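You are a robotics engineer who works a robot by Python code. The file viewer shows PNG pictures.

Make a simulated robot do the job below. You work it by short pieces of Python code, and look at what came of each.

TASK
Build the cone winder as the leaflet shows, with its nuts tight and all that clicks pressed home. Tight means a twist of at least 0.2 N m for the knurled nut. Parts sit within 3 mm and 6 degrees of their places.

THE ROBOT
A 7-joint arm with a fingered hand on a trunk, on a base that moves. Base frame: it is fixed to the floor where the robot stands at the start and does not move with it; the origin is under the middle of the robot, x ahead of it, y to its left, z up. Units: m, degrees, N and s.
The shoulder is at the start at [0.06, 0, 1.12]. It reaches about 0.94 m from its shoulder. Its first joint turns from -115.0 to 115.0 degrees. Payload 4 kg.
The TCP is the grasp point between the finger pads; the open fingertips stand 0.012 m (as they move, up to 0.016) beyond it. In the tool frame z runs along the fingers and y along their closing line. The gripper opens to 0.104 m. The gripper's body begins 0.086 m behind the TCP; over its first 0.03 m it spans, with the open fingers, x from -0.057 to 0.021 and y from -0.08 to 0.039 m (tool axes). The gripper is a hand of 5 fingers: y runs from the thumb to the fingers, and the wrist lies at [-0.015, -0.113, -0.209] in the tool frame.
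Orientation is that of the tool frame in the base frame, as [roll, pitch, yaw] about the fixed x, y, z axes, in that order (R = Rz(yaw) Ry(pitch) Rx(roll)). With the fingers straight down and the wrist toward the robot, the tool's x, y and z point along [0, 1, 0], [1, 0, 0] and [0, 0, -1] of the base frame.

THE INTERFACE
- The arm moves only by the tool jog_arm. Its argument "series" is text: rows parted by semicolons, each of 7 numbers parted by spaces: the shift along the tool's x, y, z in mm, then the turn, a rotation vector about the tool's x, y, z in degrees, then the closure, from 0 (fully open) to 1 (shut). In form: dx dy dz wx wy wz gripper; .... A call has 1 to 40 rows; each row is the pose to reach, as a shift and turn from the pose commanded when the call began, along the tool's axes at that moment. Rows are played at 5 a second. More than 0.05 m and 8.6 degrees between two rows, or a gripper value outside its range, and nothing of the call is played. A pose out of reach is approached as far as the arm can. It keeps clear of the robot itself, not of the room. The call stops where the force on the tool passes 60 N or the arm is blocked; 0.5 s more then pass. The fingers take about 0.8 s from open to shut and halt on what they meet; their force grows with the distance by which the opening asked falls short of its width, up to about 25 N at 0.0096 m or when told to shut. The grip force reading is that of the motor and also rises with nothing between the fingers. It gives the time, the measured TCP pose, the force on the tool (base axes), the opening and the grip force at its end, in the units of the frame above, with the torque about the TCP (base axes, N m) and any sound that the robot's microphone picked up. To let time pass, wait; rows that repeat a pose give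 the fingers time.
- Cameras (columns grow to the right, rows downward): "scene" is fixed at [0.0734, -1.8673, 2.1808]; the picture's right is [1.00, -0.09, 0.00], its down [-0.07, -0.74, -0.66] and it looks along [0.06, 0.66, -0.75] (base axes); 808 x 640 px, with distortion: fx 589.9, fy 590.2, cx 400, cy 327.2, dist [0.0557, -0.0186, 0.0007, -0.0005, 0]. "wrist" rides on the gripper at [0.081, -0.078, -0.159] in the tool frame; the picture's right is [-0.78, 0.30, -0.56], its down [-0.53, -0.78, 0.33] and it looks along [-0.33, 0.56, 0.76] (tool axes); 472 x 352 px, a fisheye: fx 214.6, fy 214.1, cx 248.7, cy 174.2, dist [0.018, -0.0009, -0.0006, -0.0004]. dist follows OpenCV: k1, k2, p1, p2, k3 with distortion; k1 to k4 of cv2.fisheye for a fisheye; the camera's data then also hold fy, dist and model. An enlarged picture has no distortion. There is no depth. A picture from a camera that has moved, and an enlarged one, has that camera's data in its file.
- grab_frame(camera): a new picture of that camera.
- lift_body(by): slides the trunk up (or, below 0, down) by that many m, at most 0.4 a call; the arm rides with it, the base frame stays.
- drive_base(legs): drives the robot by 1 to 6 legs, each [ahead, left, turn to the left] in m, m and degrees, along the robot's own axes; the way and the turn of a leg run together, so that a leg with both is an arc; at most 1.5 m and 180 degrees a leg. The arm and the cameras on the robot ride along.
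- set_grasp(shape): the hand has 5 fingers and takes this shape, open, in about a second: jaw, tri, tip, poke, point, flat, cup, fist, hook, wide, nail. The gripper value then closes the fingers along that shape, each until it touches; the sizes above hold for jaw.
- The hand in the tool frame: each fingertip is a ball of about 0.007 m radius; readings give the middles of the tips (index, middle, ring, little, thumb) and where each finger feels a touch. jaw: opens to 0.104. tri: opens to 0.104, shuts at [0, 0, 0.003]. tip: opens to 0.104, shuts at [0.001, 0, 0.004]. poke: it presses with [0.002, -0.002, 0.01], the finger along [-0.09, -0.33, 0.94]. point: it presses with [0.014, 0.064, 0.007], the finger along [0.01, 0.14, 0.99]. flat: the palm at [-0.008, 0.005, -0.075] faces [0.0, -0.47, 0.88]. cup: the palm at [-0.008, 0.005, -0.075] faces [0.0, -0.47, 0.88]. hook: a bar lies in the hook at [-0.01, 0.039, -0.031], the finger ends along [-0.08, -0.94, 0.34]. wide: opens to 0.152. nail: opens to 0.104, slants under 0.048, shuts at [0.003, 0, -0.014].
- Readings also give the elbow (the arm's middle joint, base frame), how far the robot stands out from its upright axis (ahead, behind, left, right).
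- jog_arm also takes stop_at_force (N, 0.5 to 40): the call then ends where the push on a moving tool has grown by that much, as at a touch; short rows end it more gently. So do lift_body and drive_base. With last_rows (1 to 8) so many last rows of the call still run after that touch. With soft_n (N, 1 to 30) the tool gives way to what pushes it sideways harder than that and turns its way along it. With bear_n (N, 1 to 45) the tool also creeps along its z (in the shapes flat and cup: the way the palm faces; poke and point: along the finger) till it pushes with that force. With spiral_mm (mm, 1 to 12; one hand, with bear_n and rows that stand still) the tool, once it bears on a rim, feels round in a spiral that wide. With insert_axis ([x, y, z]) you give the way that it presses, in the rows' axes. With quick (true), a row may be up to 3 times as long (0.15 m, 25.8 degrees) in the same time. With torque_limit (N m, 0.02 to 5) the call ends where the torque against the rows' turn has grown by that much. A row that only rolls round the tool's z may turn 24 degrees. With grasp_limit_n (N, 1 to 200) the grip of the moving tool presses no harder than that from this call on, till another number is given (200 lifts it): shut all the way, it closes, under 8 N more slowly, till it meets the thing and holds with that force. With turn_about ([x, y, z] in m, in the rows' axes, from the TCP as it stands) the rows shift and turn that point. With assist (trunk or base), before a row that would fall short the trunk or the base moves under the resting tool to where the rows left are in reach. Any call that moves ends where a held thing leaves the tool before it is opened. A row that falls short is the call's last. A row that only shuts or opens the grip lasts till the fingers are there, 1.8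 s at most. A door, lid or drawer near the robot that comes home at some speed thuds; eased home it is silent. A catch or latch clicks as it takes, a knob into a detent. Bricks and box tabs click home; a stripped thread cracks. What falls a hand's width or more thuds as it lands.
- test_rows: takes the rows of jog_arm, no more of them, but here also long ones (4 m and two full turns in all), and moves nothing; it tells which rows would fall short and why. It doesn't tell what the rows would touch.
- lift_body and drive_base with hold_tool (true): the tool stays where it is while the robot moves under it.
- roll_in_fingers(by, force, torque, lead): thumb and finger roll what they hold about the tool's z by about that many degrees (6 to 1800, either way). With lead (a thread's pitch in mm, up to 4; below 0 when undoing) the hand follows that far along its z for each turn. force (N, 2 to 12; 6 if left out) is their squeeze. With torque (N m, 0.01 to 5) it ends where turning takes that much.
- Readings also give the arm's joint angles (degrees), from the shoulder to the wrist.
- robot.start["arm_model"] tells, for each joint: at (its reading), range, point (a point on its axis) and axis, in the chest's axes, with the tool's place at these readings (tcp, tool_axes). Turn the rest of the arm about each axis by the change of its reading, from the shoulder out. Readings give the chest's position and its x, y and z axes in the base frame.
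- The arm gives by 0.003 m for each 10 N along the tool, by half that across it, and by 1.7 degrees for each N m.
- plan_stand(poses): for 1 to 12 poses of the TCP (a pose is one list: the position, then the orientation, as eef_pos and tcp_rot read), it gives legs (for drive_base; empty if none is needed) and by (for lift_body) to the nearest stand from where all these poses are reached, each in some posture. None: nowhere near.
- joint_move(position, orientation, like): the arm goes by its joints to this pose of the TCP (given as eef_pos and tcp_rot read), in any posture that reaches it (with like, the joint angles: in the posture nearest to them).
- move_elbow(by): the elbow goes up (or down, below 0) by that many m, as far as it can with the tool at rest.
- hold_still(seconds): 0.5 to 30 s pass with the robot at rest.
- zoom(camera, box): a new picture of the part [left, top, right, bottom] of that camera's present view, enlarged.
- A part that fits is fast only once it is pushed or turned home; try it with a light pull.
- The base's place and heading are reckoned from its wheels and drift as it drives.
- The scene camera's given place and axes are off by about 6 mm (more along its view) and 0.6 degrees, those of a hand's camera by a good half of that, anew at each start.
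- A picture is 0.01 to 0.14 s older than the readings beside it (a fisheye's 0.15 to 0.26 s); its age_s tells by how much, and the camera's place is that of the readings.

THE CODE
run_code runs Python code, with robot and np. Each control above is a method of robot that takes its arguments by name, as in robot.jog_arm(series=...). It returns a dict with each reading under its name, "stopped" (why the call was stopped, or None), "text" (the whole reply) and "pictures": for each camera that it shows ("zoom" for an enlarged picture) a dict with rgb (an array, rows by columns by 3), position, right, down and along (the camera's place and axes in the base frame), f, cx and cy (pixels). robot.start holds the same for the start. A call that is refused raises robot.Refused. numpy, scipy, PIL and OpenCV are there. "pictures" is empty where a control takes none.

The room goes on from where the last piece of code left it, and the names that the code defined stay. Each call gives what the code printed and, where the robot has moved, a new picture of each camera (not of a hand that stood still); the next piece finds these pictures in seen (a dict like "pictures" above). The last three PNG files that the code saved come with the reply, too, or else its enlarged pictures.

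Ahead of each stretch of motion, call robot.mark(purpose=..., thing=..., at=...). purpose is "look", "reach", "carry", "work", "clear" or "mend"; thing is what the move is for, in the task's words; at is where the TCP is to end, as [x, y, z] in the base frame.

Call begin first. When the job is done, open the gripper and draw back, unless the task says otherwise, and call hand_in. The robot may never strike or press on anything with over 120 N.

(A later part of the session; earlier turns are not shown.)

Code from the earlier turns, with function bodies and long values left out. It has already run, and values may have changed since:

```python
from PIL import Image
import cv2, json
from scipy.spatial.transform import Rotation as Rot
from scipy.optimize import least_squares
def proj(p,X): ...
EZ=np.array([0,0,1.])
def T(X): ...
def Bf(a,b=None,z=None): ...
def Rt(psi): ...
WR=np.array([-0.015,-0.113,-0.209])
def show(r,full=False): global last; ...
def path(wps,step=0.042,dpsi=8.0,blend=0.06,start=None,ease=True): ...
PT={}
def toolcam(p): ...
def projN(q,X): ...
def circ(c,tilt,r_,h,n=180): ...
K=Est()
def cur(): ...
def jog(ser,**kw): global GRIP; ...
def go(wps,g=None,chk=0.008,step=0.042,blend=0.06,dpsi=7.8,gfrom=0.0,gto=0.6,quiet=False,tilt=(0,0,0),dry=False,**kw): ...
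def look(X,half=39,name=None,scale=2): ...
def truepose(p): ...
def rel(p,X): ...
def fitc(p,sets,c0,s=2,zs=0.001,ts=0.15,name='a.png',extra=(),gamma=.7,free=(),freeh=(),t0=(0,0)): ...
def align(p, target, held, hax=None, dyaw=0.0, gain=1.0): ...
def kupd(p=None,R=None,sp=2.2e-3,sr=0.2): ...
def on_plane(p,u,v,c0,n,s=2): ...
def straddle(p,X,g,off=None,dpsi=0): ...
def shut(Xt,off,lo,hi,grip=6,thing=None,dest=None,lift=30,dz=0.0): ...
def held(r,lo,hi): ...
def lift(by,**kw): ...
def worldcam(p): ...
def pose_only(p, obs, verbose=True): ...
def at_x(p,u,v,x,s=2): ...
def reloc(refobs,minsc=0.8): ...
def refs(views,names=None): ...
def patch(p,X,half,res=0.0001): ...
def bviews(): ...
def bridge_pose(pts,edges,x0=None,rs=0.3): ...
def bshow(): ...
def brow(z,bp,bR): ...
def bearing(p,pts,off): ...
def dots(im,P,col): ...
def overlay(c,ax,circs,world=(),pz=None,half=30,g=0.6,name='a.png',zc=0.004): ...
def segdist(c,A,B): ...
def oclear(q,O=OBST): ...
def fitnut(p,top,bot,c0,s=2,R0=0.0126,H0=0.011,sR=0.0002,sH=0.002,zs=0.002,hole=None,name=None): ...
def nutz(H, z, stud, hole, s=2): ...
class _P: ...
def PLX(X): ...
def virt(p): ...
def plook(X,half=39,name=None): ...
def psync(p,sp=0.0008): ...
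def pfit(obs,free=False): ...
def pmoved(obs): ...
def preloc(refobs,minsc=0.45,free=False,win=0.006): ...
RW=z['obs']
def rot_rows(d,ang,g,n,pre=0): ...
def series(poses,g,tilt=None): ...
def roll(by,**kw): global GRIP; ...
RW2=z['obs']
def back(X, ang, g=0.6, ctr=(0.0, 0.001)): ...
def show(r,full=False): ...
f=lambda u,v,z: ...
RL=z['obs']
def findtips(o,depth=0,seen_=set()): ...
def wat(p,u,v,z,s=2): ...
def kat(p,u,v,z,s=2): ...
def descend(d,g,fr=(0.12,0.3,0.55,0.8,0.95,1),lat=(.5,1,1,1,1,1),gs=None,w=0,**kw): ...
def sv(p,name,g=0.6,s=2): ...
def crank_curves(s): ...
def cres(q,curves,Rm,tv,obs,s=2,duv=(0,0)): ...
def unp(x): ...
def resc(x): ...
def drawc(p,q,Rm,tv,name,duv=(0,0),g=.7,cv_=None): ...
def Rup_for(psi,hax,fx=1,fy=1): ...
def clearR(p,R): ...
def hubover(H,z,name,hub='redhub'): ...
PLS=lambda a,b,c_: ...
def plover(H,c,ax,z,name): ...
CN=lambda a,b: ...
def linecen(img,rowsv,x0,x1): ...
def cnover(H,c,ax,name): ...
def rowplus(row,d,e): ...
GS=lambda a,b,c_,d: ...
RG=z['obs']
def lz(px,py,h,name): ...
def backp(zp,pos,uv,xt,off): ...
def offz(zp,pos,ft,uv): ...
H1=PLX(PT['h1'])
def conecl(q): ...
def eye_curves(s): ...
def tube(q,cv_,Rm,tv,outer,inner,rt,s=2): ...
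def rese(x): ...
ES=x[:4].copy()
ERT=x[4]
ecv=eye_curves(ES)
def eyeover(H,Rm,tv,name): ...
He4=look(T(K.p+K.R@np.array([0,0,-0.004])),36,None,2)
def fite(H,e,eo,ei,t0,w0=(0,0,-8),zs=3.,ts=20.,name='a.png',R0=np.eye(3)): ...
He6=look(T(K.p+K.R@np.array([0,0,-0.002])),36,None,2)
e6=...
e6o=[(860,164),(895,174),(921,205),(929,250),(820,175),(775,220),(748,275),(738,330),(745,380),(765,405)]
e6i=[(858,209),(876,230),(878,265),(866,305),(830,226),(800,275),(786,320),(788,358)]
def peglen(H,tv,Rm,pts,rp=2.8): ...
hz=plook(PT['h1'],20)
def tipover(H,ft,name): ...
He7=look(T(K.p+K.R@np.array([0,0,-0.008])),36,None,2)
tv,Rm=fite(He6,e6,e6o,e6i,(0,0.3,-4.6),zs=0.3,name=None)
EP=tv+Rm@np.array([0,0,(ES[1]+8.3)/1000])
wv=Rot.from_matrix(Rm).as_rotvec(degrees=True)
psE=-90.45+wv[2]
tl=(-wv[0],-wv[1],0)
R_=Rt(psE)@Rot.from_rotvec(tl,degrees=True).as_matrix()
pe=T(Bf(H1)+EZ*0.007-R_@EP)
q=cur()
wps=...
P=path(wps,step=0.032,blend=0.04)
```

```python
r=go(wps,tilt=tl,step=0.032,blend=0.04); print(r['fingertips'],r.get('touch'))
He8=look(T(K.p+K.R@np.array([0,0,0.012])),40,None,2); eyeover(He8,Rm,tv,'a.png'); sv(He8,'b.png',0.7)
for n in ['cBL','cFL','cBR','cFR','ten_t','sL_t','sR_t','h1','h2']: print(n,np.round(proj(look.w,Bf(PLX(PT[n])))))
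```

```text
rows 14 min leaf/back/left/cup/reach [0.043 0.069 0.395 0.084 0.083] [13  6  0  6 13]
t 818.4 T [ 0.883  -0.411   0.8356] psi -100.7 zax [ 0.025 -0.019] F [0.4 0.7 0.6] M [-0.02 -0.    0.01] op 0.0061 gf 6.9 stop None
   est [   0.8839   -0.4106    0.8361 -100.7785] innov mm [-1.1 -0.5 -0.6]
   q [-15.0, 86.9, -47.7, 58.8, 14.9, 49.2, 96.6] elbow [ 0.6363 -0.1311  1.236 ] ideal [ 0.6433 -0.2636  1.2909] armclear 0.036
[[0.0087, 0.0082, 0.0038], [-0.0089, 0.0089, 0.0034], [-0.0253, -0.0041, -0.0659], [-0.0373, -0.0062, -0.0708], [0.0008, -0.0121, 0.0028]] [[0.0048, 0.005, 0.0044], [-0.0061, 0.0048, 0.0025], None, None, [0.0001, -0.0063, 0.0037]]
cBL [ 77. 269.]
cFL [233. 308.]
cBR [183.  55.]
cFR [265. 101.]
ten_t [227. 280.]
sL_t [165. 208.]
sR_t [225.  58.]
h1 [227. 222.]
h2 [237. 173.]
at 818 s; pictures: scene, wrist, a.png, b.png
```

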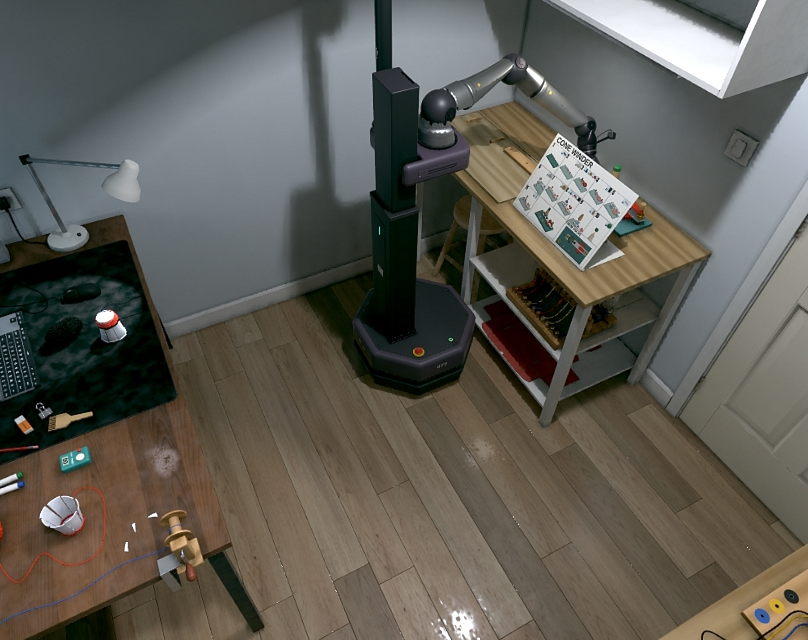

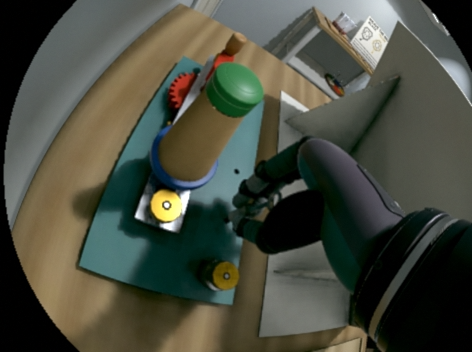

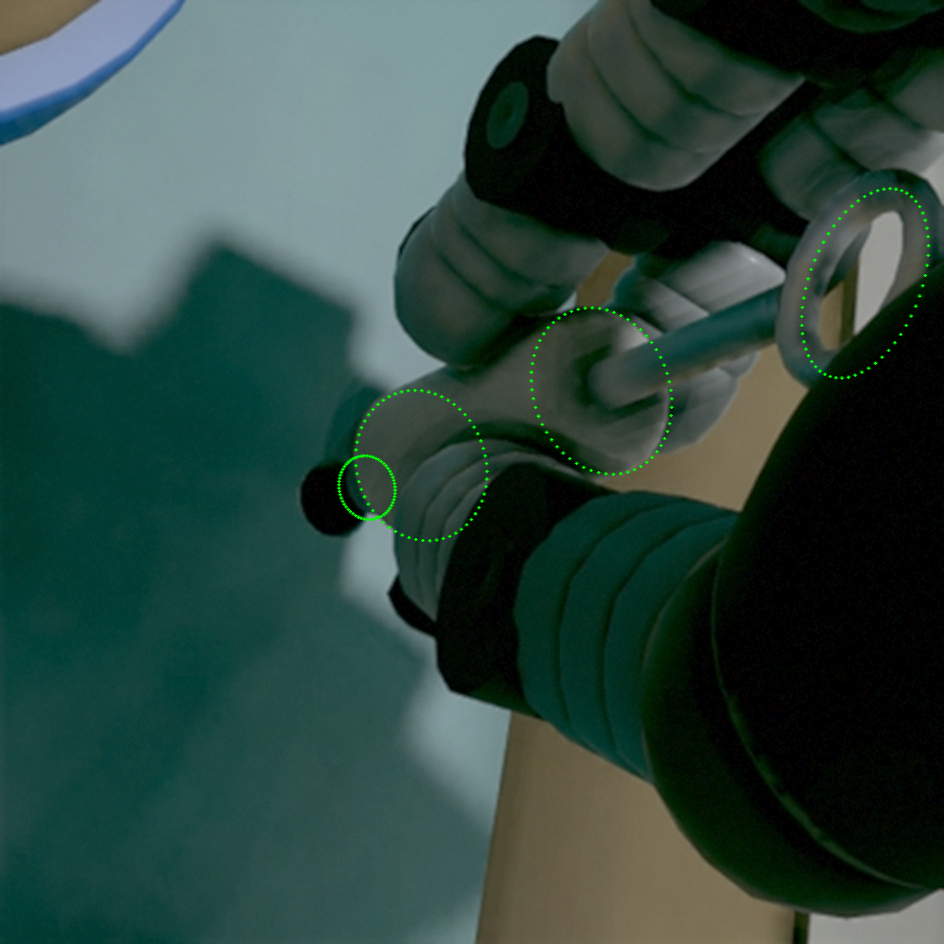

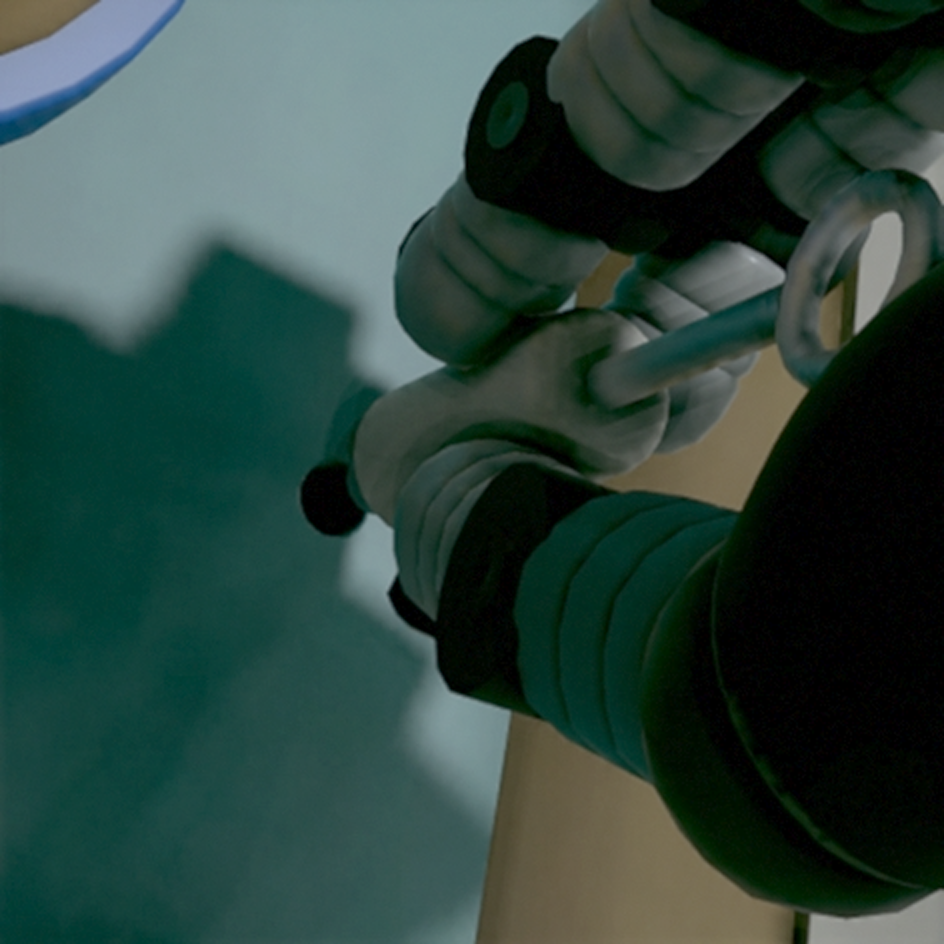

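```python
z=preloc([o for o in RG if o[1]!='h1']+[o for o in RL if o[1]=='cFL'],free=True); RE=z['obs']
t_,R_=truepose(z); vz=R_.T@(-EZ); print('hole',rel(z,PT['h1'])*1000,'vz',vz,'axis',Rm[:,2],'ring heading',np.degrees(np.arctan2(*T(R_@Rm[:,1])[1::-1])))
ch,_=fitc(He8,[(0.0035,0,[(300,498),(305,477),(322,463),(304,519),(320,532),(338,536),(355,529),(364,515)])],rel(z,PT['h1']),zs=0.0001,ts=0.001,name='a.png',free=(0,),t0=(-vz[1],vz[0]))
row=align(z,PT['h1'],EP)
```

```text
pose E mm [-0.7  1.8  2.5] deg [-0.01  0.04  0.06] {'cBL': 0.18, 'h2': 0.19, 'ten_t': 0.13, 'cFR': 0.02, 'sL_t': 0.05, 'cFL': 0.46}
   plate moved mm [-0.4 -4.6  0. ] deg -0.51
   pose E mm [-0.   0.   2.5] deg [-0.01  0.04 -0.  ] {'cBL': 0.18, 'h2': 0.19, 'ten_t': 0.13, 'cFR': 0.02, 'sL_t': 0.05, 'cFL': 0.46}
hole [-1.9457  0.212  42.1603] vz [-0.0274 -0.0189  0.9994] axis [-0.0261 -0.0181  0.9995] ring heading -89.89590962599476
centre mm [-1.83  0.13 42.16] axis [-0.027 -0.019  0.999] rms px 0.34 r,h [(3.57, 0.0)]
gap 7.1 row at entry 0.36 -0.51 7.07 0.00 0.00 0.00 1.0000
at 818 s; pictures: a.png
```

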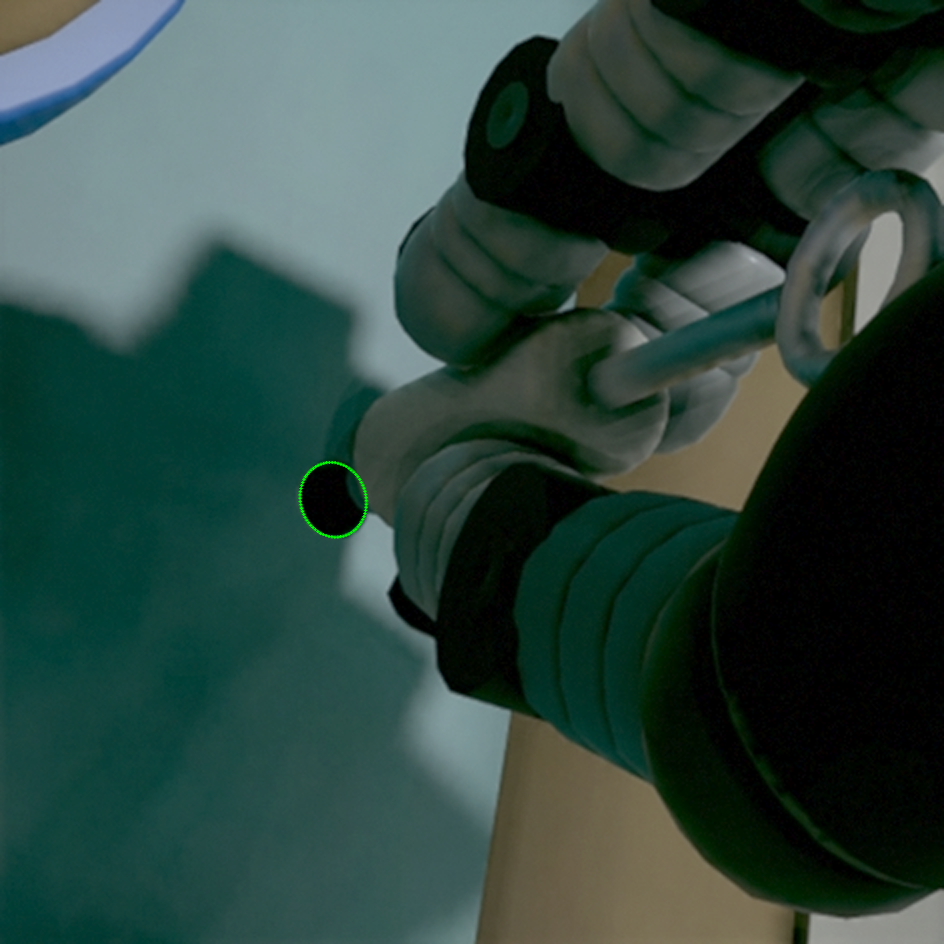

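```python
r=jog(row(-4.5)+';'+row(-2.3))
z=preloc(RE); row=align(z,PT['h1'],EP)
def holeover(H,z,name,hole):
    im=cv2.imread(name)[:,:,::-1].copy(); q_=toolcam(H); t_,R_=truepose(z); vz=R_.T@(-EZ)
    dots(im,projN(q_,circ(rel(z,PT[hole]),(-vz[1],vz[0]),0.00355,0,40)),(255,255,0)); Image.fromarray(im).save(name)
He9=look(T(K.p+K.R@np.array([0,0,0.018])),26,None,2); drawc(He9,toolcam(He9),Rm,tv,'a.png',cv_={k:v for k,v in ecv.items() if k!='P'},g=0.5); holeover(He9,z,'a.png','h1')
```

```text
t 819.1 T [ 0.8855 -0.4108  0.8316] psi -100.7 zax [ 0.025 -0.019] F [ 0.4 -0.3 -1.1] M [-0.02  0.01  0.  ] op 0.0062 gf 7.0 stop None
   est [   0.8848   -0.4121    0.8315 -100.7508] innov mm [0.9 1.4 0.1]
   pose E mm [ 0.6 -1.1 -0.6] deg [-0.06  0.03 -0.01] {'cBL': 0.27, 'h2': 0.11, 'ten_t': 0.13, 'cFR': 2.49, 'sL_t': 0.02, 'cFL': 0.34}
gap 1.9 row at entry -0.70 0.66 1.91 0.00 0.00 0.00 1.0000
at 819 s; pictures: scene, wrist, a.png
```

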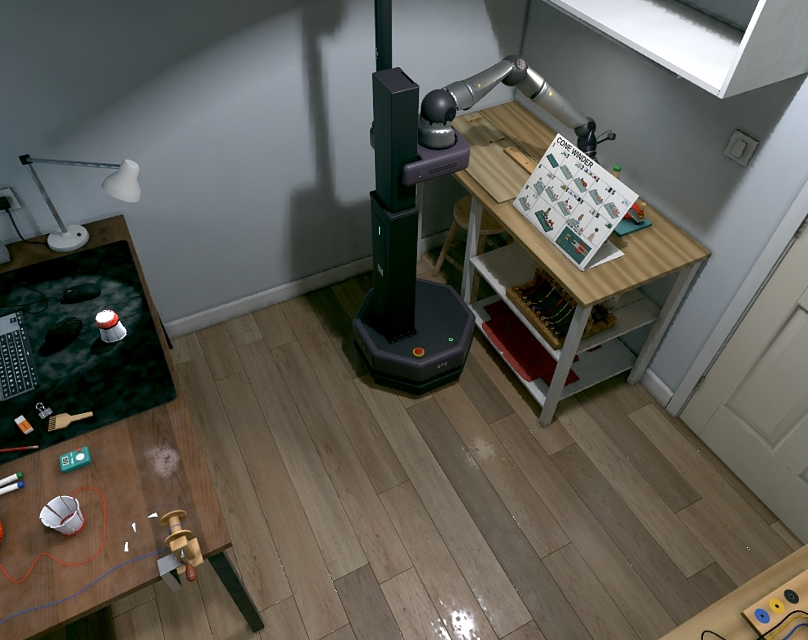

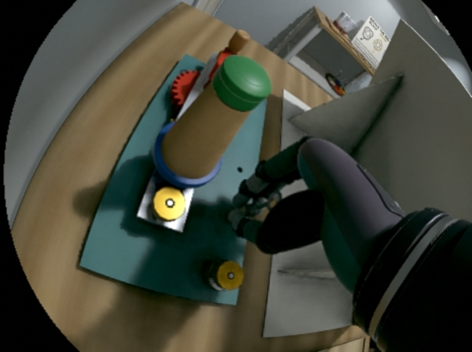

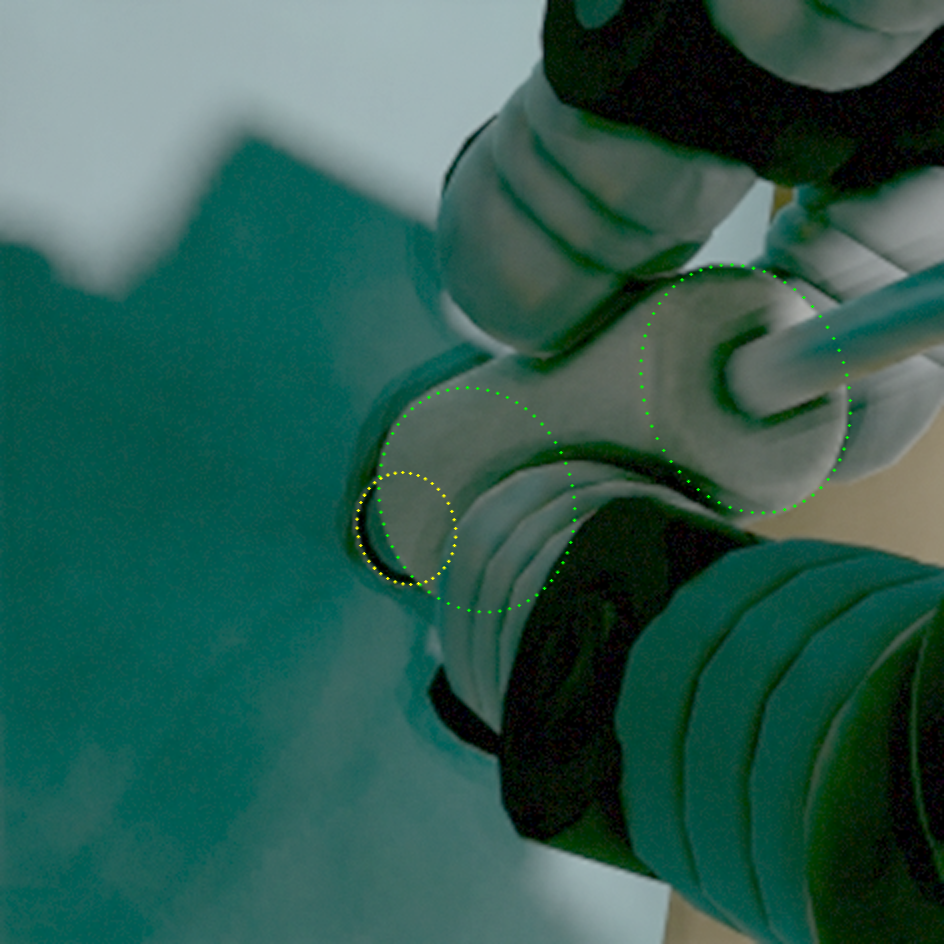

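```python
RE=[o for o in RE if o[1]!='cFR']
robot.mark(purpose='work',thing='eyelet',at=(K.p-EZ*0.011).tolist())
vz=truepose(z)[1].T@(-EZ)
r=jog('; '.join('%.2f %.2f %.2f 0 0 0 1'%tuple(vz*d+np.array([-0.3,0.3,0])) for d in (1.2,3,5.5,8,10.5,12.5,14.5)),stop_at_force=6); print(r['fingertips'],r.get('touch'))
z=preloc(RE); row=align(z,PT['h1'],EP)
He9=look(T(K.p+K.R@np.array([0,0,0.012])),34,None,2); drawc(He9,toolcam(He9),Rm,tv,'a.png',cv_={k:v for k,v in ecv.items() if k!='P'},g=0.5); holeover(He9,z,'a.png','h1')
```

```text
t 821.2 T [ 0.8843 -0.4113  0.8222] psi -100.7 zax [ 0.025 -0.019] F [-0.2 -0.2  0.5] M [ 0.01 -0.01  0.02] op 0.0025 gf 7.2 stop stopped in row 7: the force on the tool changed by as much as was asked; the commanded pose now lies on the row's line, as far along as the tool got
   EXTRA {'stopped in row 7': "the force on the tool changed by as much as was asked; the commanded pose now lies on the row's line, as far along as the tool got"}
   est [   0.8849   -0.4119    0.8221 -100.718 ] innov mm [-0.8  0.7  5.6]
[[0.009, 0.004, 0.0035], [-0.0098, 0.0086, 0.0041], [-0.0253, -0.0041, -0.0659], [-0.0373, -0.0062, -0.0708], [0.0008, -0.0047, 0.0011]] [[0.0061, 0.0056, 0.0078], [-0.0055, 0.0059, 0.0078], None, None, [0.0003, -0.0034, 0.0019]]
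   pose E mm [ 0.5 -2.3 -2.1] deg [-0.03  0.05 -0.09] {'cBL': 0.24, 'h2': 0.16, 'ten_t': 0.17, 'sL_t': 0.04, 'cFL': 0.46}
gap -9.8 row at entry -0.09 -0.18 -9.78 0.00 0.00 0.00 1.0000
at 821 s; pictures: scene, wrist, a.png
```

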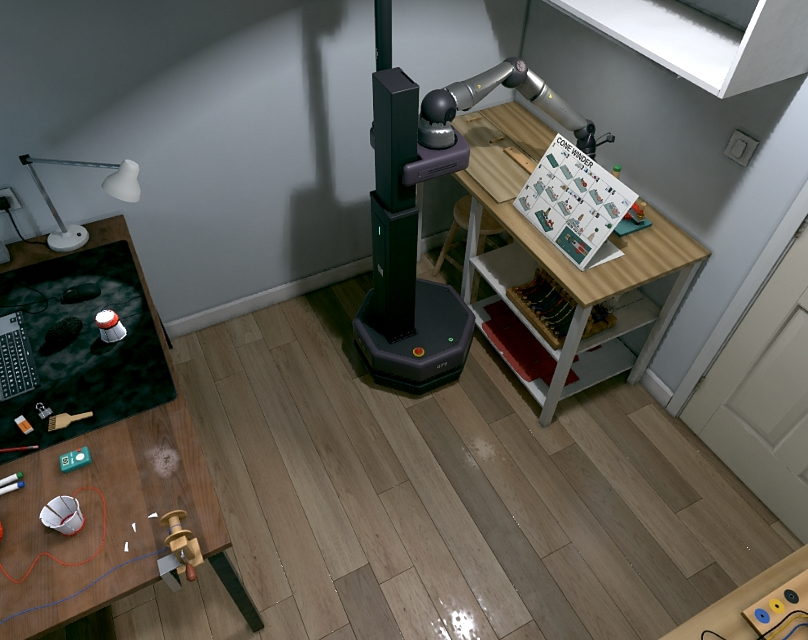

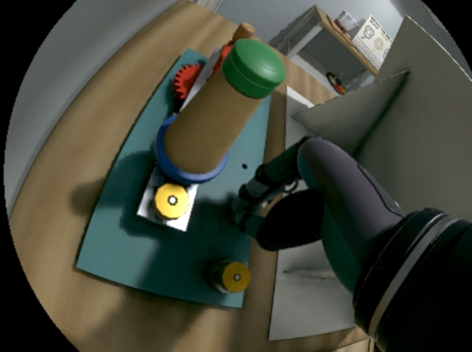

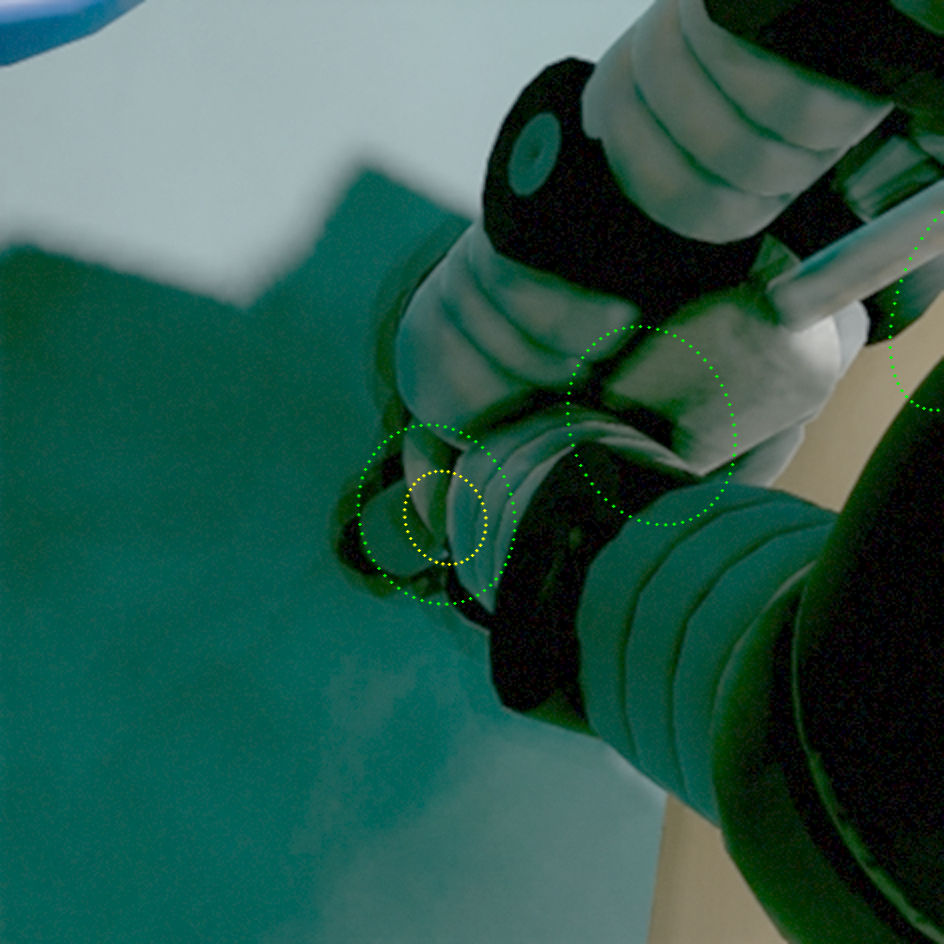

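```python
Hm1=look(T(K.p+K.R@np.array([0,0.004,-0.012])),52,None,2); sv(Hm1,'a.png',0.45)
Hm2=look(T(K.p+K.R@np.array([0,0,0.022])),22,None,2); sv(Hm2,'b.png',0.4)
Hm3=look(T(K.p+K.R@np.array([-0.004,0.012,-0.04])),26,None,2); sv(Hm3,'c.png',0.5)
print(last['text'])
```

```text
clock: 821.2
eef_pos: [0.9735, -0.0586, 0.8222]
tcp_rot: [179.2, -1.6, 10.8]
contact_force: [-0.1, -0.3, 0.5]
torque: [0.01, -0.01, 0.02]
opening: 0.0025
gripper_force: 7.2
shape: tri
fingertips: [[0.009, 0.004, 0.0035], [-0.0098, 0.0086, 0.0041], [-0.0253, -0.0041, -0.0659], [-0.0373, -0.0062, -0.0708], [0.0008, -0.0047, 0.0011]]
touch: [[0.0061, 0.0056, 0.0078], [-0.0055, 0.0059, 0.0078], -, -, [0.0003, -0.0034, 0.0019]]
joint angles: [-14.5, 88.7, -47.4, 57.2, 15.0, 49.0, 97.5]
elbow: [0.6437, 0.1127, 1.2218]
joints allow a turn about the tool's z of: [40.0, -100.0]
trunk travel left (down, up): [-0.797, 0.193]
robot x, y, heading: [0.3073, -0.1136, 21.4]
stands out: [0.691, 0.276, 0.276, 0.276]
chest position: [0.3083, -0.1129, 1.2167]
chest axes: [[0.9304, 0.3665, -0.0022], [-0.3665, 0.9304, -0.0007], [0.0018, 0.0014, 1.0]]
stopped in row 7: the force on the tool changed by as much as was asked; the commanded pose now lies on the row's line, as far along as the tool got
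at 821 s; pictures: a.png, b.png, c.png
```

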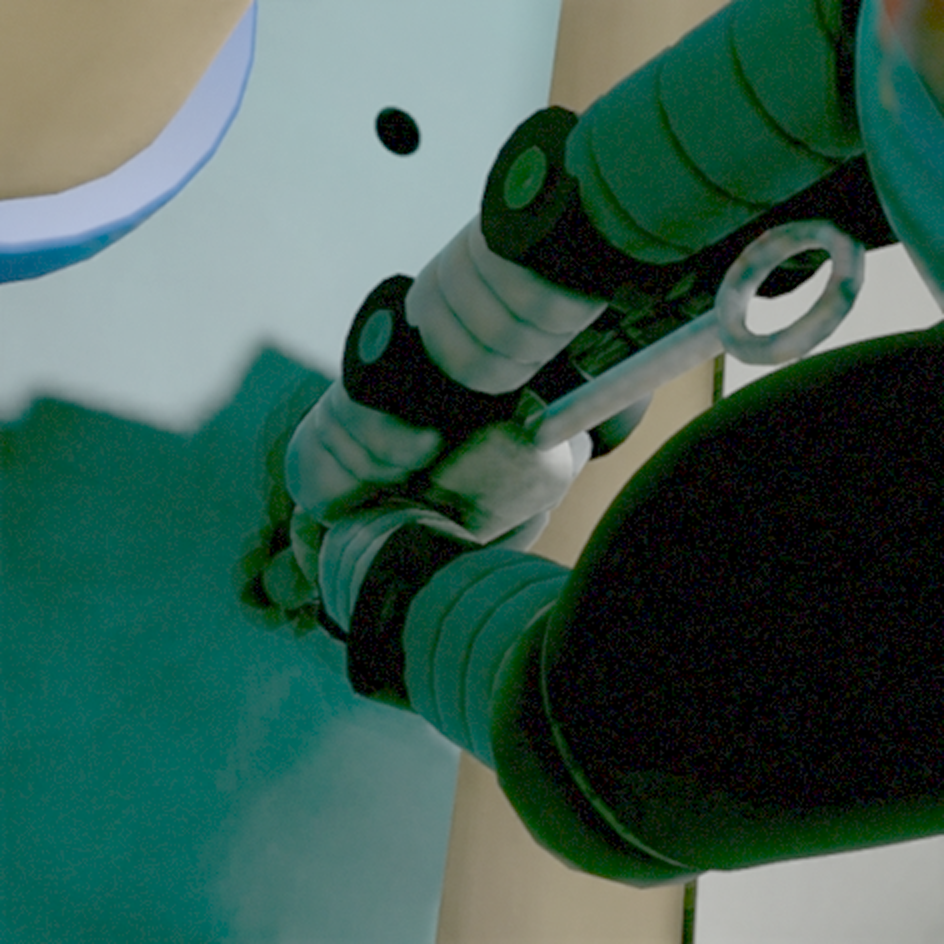

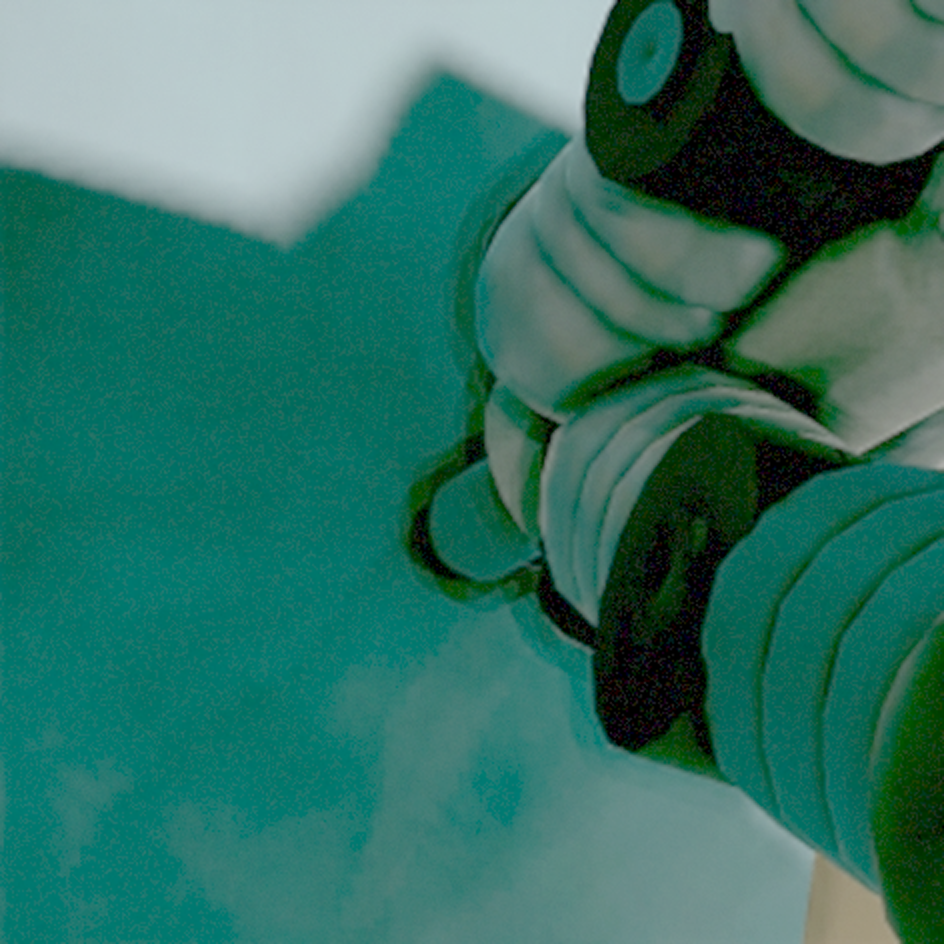

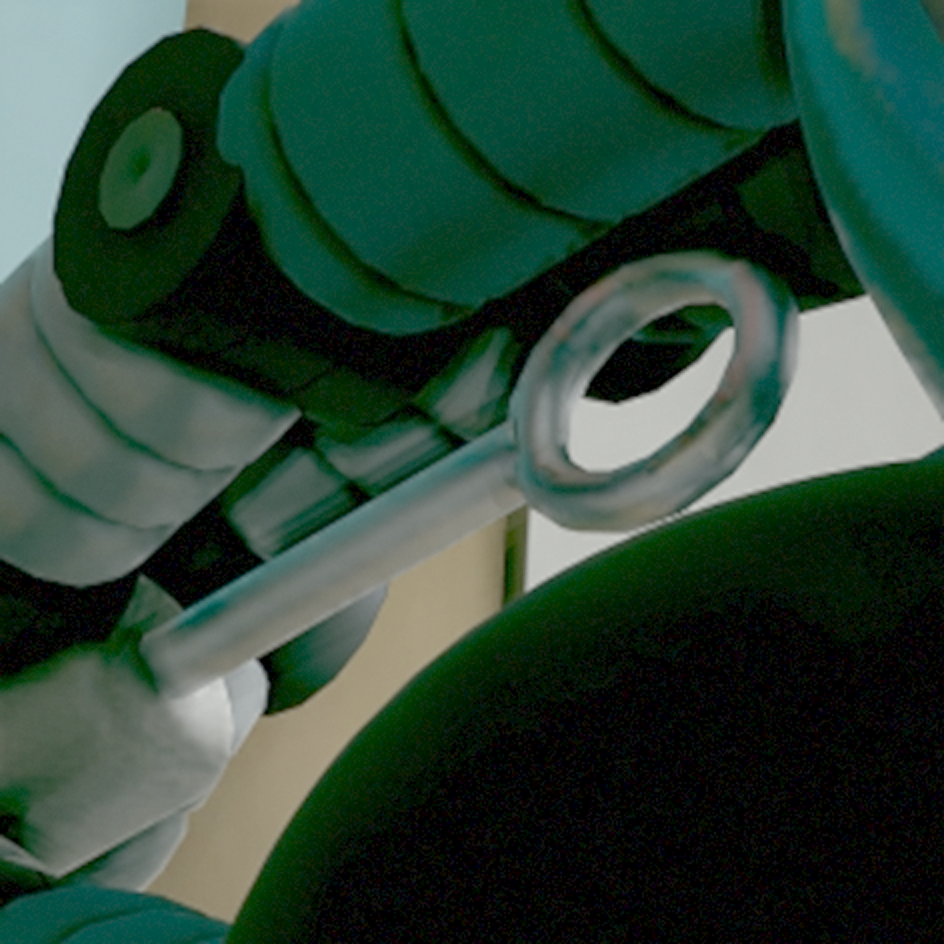

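```python
mo=[(690,252),(750,263),(788,295),(799,340),(785,395),(745,455),(690,508),(630,529),(570,528),(530,500),(510,440),(515,385),(548,325),(600,278),(645,258)]
mi=[(700,304),(728,312),(735,345),(715,400),(675,440),(625,467),(585,469),(567,445),(578,405),(610,360),(655,322)]
t=np.linspace(0,2*np.pi,240,endpoint=False); cc=lambda r_,z_: np.c_[r_*np.cos(t),r_*np.sin(t),np.full(len(t),z_)]
ecv['ROD']=cc(2.25,0); ecv['P']=cc(2.95,ES[1]+8.0)
q2_=toolcam(Hm2); q3_=toolcam(Hm3); t_,R_=truepose(z); vz=R_.T@(-EZ); hole=rel(z,PT['h1'])
om2=dict(B=[(497,385),(486,420),(490,465),(505,505),(527,535)],P=[(450,480),(429,520),(438,560),(475,581)])
om3=dict(ROD=[(141,650),(147,675),(162,695)])
def fm(x,wz=1/0.5):
    Rm_=Rot.from_rotvec(x[3:5].tolist()+[0],degrees=True).as_matrix()@Rot.from_rotvec([0,0,x[5]],degrees=True).as_matrix(); tv_=x[:3]/1000
    tip=tv_+Rm_@np.array([0,0,(ES[1]+8.6)/1000]); sn=np.sqrt(1-(Rm_[:,2]@vz)**2)
    return np.array(cres(q2_,ecv,Rm_,tv_,om2)+cres(q3_,ecv,Rm_,tv_,om3)+tube(q3_,ecv,Rm_,tv_,mo,mi,ERT)+[((tip-hole)@vz*1000+2.4*sn)*wz])
for wz in (2,0.01):
    so=least_squares(fm,[-5,7,-14,12,12,-10],loss='soft_l1',args=(wz,)); x=so.x
    RmM=Rot.from_rotvec(x[3:5].tolist()+[0],degrees=True).as_matrix()@Rot.from_rotvec([0,0,x[5]],degrees=True).as_matrix(); tvM=x[:3]/1000
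    tip=tvM+RmM@np.array([0,0,(ES[1]+8.6)/1000])
    print(np.round(x,2),np.round(np.sqrt(np.diag(np.linalg.inv(so.jac.T@so.jac))),2),'rms %.2f'%np.sqrt(np.mean(so.fun**2)),'axis',RmM[:,2],'tilt',np.degrees(np.arccos(RmM[:,2]@vz)),'tip',tip*1000,'hole',hole*1000,'at pinch',(tvM+RmM[:,2]*(0.0035-tvM[2])/RmM[2,2])*1000)
    if wz==2: keep=(tvM,RmM); drawc(Hm1,toolcam(Hm1),RmM,tvM,'a.png',cv_=ecv,g=0.45); holeover(Hm1,z,'a.png','h1')
tvM,RmM=keep
```

```text
[-5.78 11.99 -8.5  21.44  9.35 -1.93] [0.33 0.35 0.55 0.41 0.31 0.71] rms 2.06 axis [ 0.1586 -0.3639  0.9178] tilt 23.20008434642144 tip [ 0.5558 -2.5424 28.152 ] hole [-2.392   0.5367 25.3048] at pinch [-3.7044  7.2309  3.5   ]
[-6.06 12.28 -8.04 21.74  9.59 -2.15] [0.34 0.36 0.57 0.42 0.32 0.77] rms 1.65 axis [ 0.1626 -0.3686  0.9153] tilt 23.577454092605034 tip [ 0.4367 -2.4377 28.5123] hole [-2.392   0.5367 25.3048] at pinch [-4.0071  7.6351  3.5   ]
at 821 s; pictures: a.png
```

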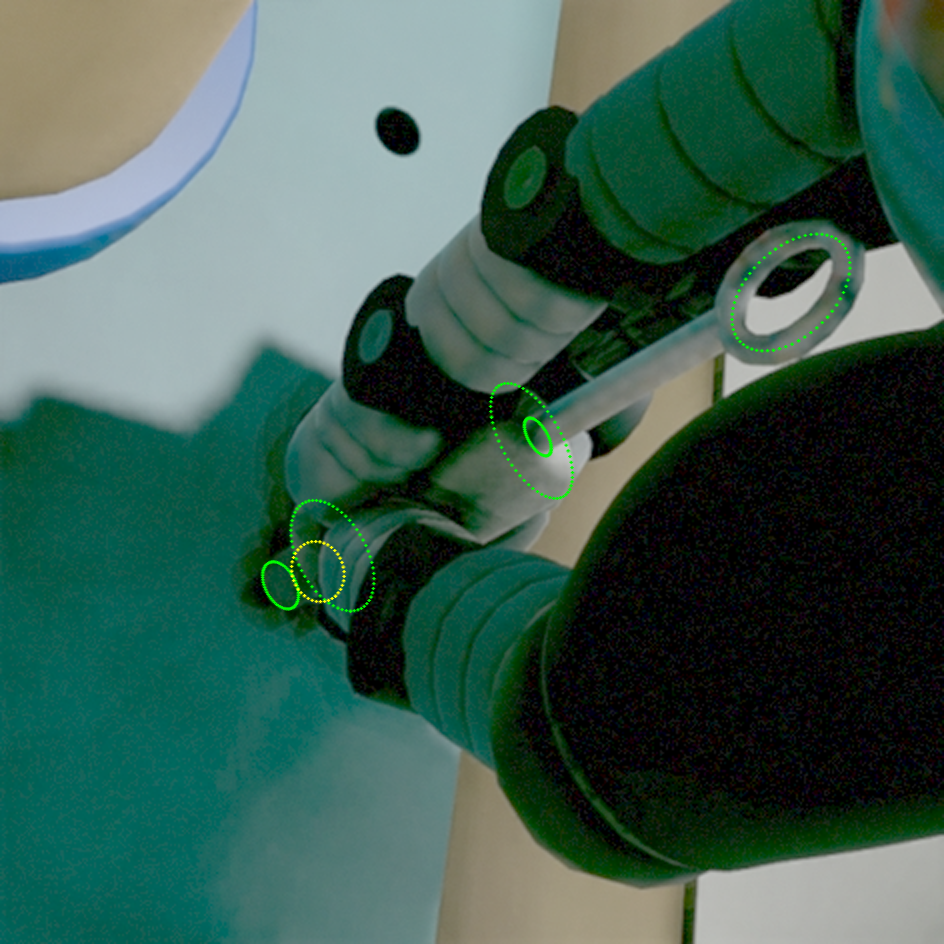

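```python
ft=np.array(last['fingertips'])[[0,1,4]]
for Lp in (8.0,9.0,10.0):
    ecv['P']=cc(2.95,ES[1]+Lp-0.8)
    def fm2(x):
        Rm_=Rot.from_rotvec(x[3:5].tolist()+[0],degrees=True).as_matrix()@Rot.from_rotvec([0,0,x[5]],degrees=True).as_matrix(); tv_=x[:3]/1000
        tip=tv_+Rm_@np.array([0,0,(ES[1]+Lp)/1000]); sn=np.sqrt(1-(Rm_[:,2]@vz)**2)
        return np.array(cres(q2_,ecv,Rm_,tv_,om2)+cres(q3_,ecv,Rm_,tv_,om3)+tube(q3_,ecv,Rm_,tv_,mo,mi,ERT)+[((tip-hole)@vz*1000+2.2*sn-0.2)*30])
    so=least_squares(fm2,[-4,10,-12,21,9,-2]); x=so.x
    RmM=Rot.from_rotvec(x[3:5].tolist()+[0],degrees=True).as_matrix()@Rot.from_rotvec([0,0,x[5]],degrees=True).as_matrix(); tvM=x[:3]/1000
    tip=tvM+RmM@np.array([0,0,(ES[1]+Lp)/1000])
    print(Lp,np.round(x,2),'rms %.2f'%np.sqrt(np.mean(so.fun**2)),'axis',RmM[:,2],'tip',tip*1000,'at pinch',(tvM+RmM[:,2]*(0.0035-tvM[2])/RmM[2,2])*1000,'finger dist',[round(np.linalg.norm(np.cross(f_-tvM,RmM[:,2]))*1000,1) for f_ in ft])
    print(np.round(so.fun,1))
tipover(Hm1,last['fingertips'],'b.png'); drawc(Hm1,toolcam(Hm1),RmM,tvM,'a.png',cv_=ecv,g=0.45)
```

```text
8.0 [ -3.73   9.71 -11.81  19.95   7.97  -0.75] rms 2.86 axis [ 0.1358 -0.3402  0.9305] tip [ 1.6108 -3.6716 24.7918] at pinch [-1.4965  4.1116  3.5   ] finger dist [np.float64(10.4), np.float64(9.2), np.float64(9.4)]
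[-0.6 -2.7 -3.4 -3.6 -4.9  3.2  4.3  6.9  2.7 -4.2 -3.7 -3.7 -4.1 -6.1 -2.7 -0.6 -0.4 -0.9  1.5 -0.7 -0.9 -1.3 -0.1  3.6  4.6  3.2  0.   1.3  2.8  1.4 -1.2
 -0.2  0.6  1.2 -0.6  0.4  1.6  1.6  1.3]
9.0 [ -3.     9.05 -13.08  18.58   7.03  -0.22] rms 2.62 axis [ 0.1202 -0.3178  0.9405] tip [ 1.8507 -3.7705 24.8556] at pinch [-0.8794  3.4454  3.5   ] finger dist [np.float64(9.8), np.float64(10.1), np.float64(8.6)]
[-0.6 -1.2 -1.5 -1.5 -2.6  2.5  1.6  4.5  1.9 -4.3 -3.7 -3.4 -4.8 -7.2 -3.3 -0.6 -0.1 -0.7  1.2 -1.5 -2.3 -2.6 -0.4  3.7  4.9  3.2 -0.3  1.6  3.3  0.8 -1.9
 -0.7  0.8  2.3 -0.6 -0.1  1.   1.3  1.3]
10.0 [ -2.28   8.41 -14.31  17.34   6.19   0.26] rms 2.74 axis [ 0.1061 -0.2974  0.9488] tip [ 2.1014 -3.8833 24.9125] at pinch [-0.2932  2.8284  3.5   ] finger dist [np.float64(9.3), np.float64(10.9), np.float64(8.0)]
[-0.4  0.1  0.2  0.5 -0.3  2.1 -1.2  2.1  1.4 -4.4 -3.6 -3.  -5.6 -8.3 -3.8 -0.5  0.2 -0.4  1.2 -2.2 -3.6 -3.8 -0.8  3.7  5.   3.1 -0.7  2.   3.7  0.1 -2.7
 -1.3  0.9  3.1 -0.5 -0.5  0.6  1.2  1.2]
at 821 s; pictures: b.png, a.png
```

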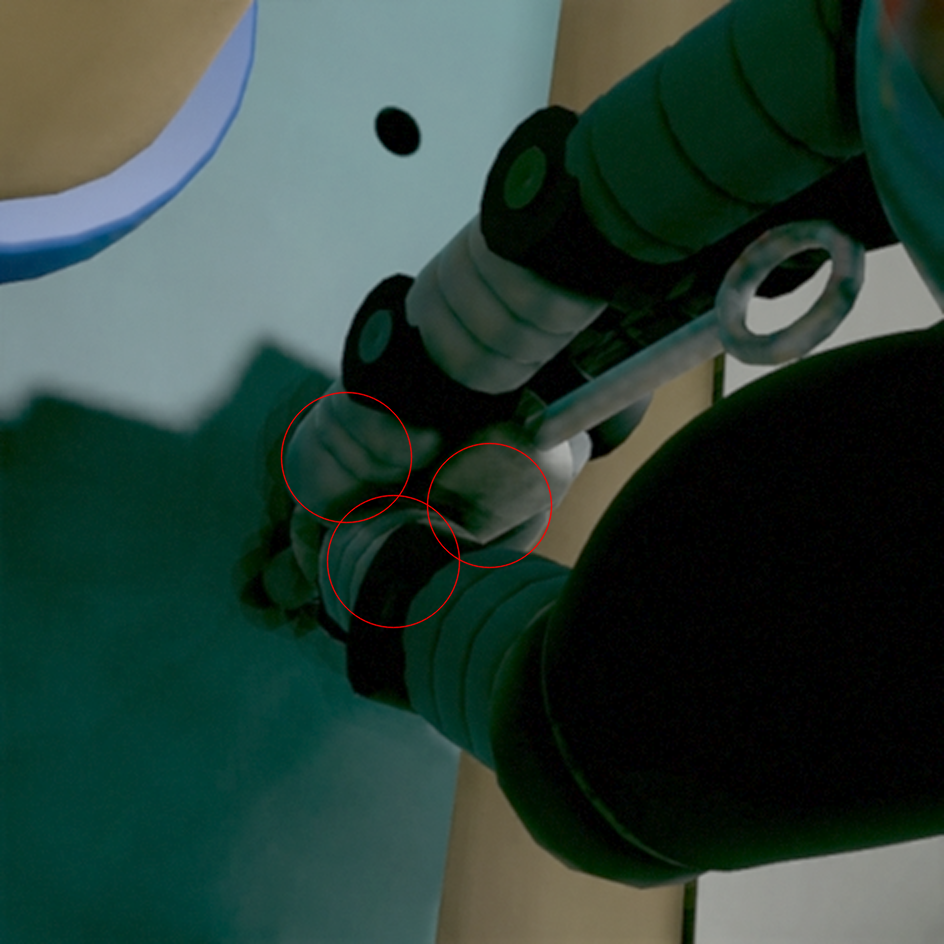

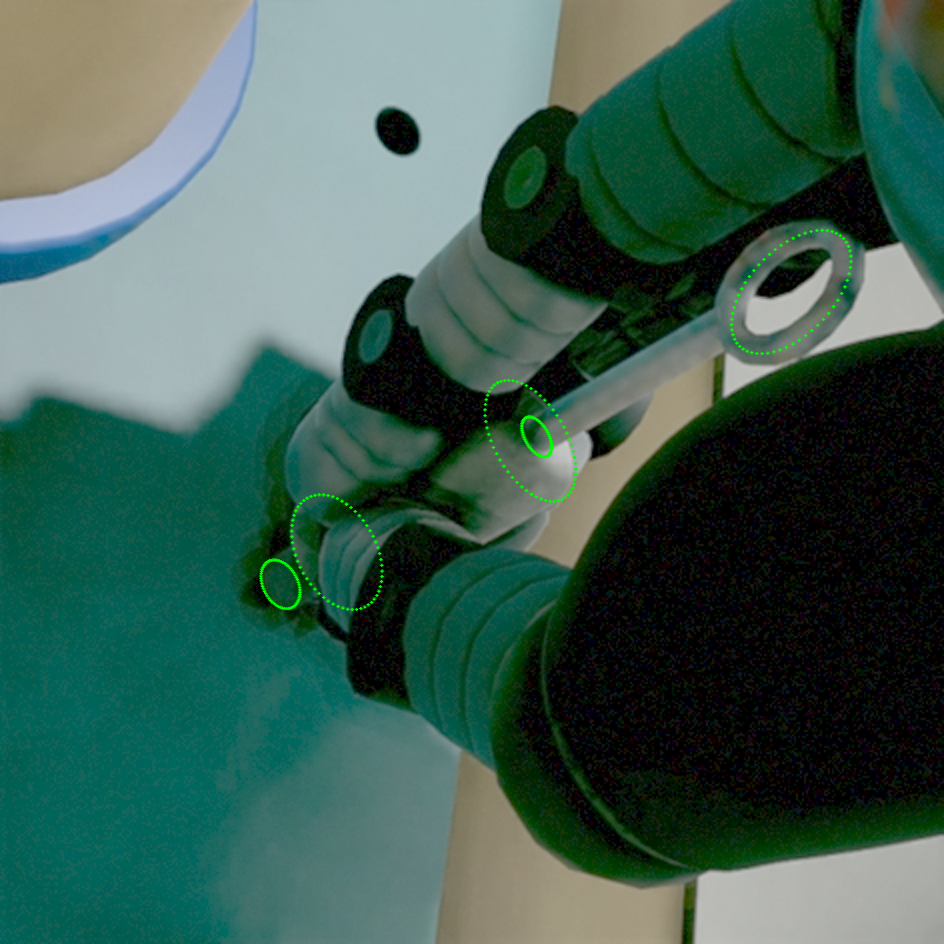

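```python
Lp=9.0; ecv['P']=cc(2.95,ES[1]+Lp-0.8)
so=least_squares(fm2,[-4,10,-12,21,9,-2]); x=so.x
RmM=Rot.from_rotvec(x[3:5].tolist()+[0],degrees=True).as_matrix()@Rot.from_rotvec([0,0,x[5]],degrees=True).as_matrix(); tvM=x[:3]/1000
tipM=tvM+RmM@np.array([0,0,(ES[1]+Lp)/1000])
def rows_to(z,hole,tip,Rm_,hgt,fr,lifts,lats,g=1.0,head=-90.0):
    t_,R_=truepose(z); Rgoal=Rt(head)@Rm_.T; w=Rot.from_matrix(R_.T@Rgoal).as_rotvec()
    tip0=t_+R_@tip; tgt=Bf(PT[hole]); out=[]
    for f,l,la in zip(fr,lifts,lats):
        Rf=R_@Rot.from_rotvec(w*f).as_matrix(); P_=tip0+(tgt-tip0)*la; P_[2]=tip0[2]+(tgt[2]+hgt-tip0[2])*l
        d=R_.T@(P_-Rf@tip-t_)*1000; out.append(' '.join('%.2f'%v for v in np.r_[d,np.degrees(w)*f])+' %.4f'%g)
    return '; '.join(out),np.degrees(w),Rgoal,tgt+EZ*hgt-Rgoal@tip
ser,w,Rg,pg=rows_to(z,'h1',tipM,RmM,0.005,(0,0.08,0.25,0.47,0.7,0.88,0.97,1),(0.6,1,1,1,1,1,1,1),(0,0.1,0.3,0.5,0.75,0.9,1,1))
print(ser.replace(';','\n')); print(w,T(pg),clearR(pg,Rg),'wrist',T(pg+Rg@WR))
print(robot.test_rows(series=ser)['text'][:200])
```

```text
0.08 0.05 -2.70 -0.00 -0.00 -0.00 1.0000
 -0.00 -0.09 -4.61 -1.44 -0.55 -0.82 1.0000
 -0.26 -0.53 -4.78 -4.50 -1.73 -2.57 1.0000
 -0.39 -1.38 -4.88 -8.46 -3.26 -4.82 1.0000
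 -0.78 -2.12 -4.83 -12.60 -4.85 -7.19 1.0000
 -0.94 -2.92 -4.69 -15.84 -6.10 -9.03 1.0000
 -1.15 -3.21 -4.58 -17.46 -6.72 -9.96 1.0000
 -1.08 -3.45 -4.54 -18.00 -6.93 -10.27 1.0000
[-18.0002  -6.9283 -10.2651] [ 0.8842 -0.4049  0.8239] [0.187 0.137 0.118 0.167 0.11  0.102 0.101 0.206] wrist [ 0.8929 -0.2311  0.9864]
every row is in reach
fingertips at the last pose, as now bent (base frame): [[0.981, -0.056, 0.823], [0.966, -0.067, 0.826], [0.947, -0.037, 0.89], [0.935, -0.038, 0.895], [0.97, -0.05, 0.823]]
at 821 s; pictures: scene, wrist
```

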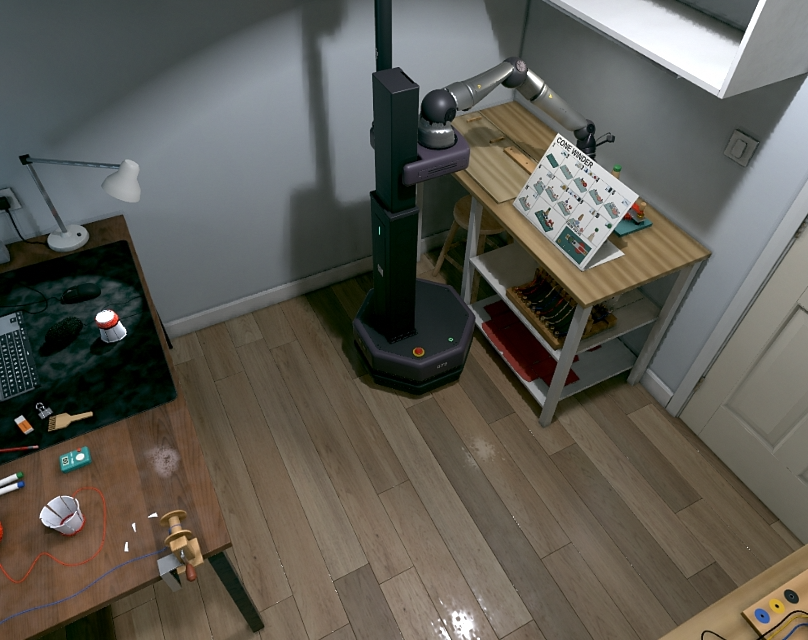

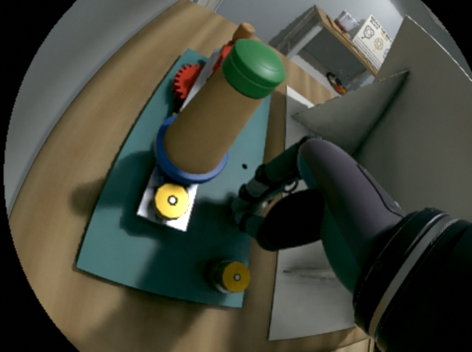

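```python
robot.mark(purpose='mend',thing='eyelet',at=pg.tolist())
r=jog('0.05 0.04 -2 0 0 0 1; 0.1 0.08 -4 0 0 0 1'); print(r['fingertips'],r.get('touch'))
z=preloc(RE)
Hm4=look(T(K.p+K.R@np.array([0,0.004,-0.012])),52,None,2); drawc(Hm4,toolcam(Hm4),RmM,tvM,'a.png',cv_=ecv,g=0.45); holeover(Hm4,z,'a.png','h1')
Hm5=look(T(K.p+K.R@np.array([0,0,0.022])),22,None,2); sv(Hm5,'b.png',0.4); holeover(Hm5,z,'b.png','h1')
print(rel(z,PT['h1'])*1000)
```

```text
t 821.9 T [ 0.8843 -0.4114  0.8244] psi -100.7 zax [ 0.025 -0.019] F [-0.8 -1.5 -0.8] M [-0.    0.02  0.  ] op 0.0036 gf 4.8 stop None
   est [   0.8848   -0.4126    0.8236 -100.7802] innov mm [-0.5  1.3  0.9]
[[0.009, 0.004, 0.0035], [-0.0098, 0.0086, 0.0041], [-0.0238, -0.0046, -0.0654], [-0.037, -0.0061, -0.069], [0.0008, -0.0059, 0.0007]] [[0.0058, 0.0042, 0.0073], [-0.0051, 0.0063, 0.0083], None, None, [0.0001, -0.0028, 0.0018]]
   pose E mm [-0.3 -1.1 -2.4] deg [-0.03  0.04 -0.07] {'cBL': 0.19, 'h2': 0.24, 'ten_t': 0.15, 'sL_t': 0.02, 'cFL': 0.28}
[-2.1288  1.2645 28.8943]
at 822 s; pictures: scene, wrist, a.png, b.png
```

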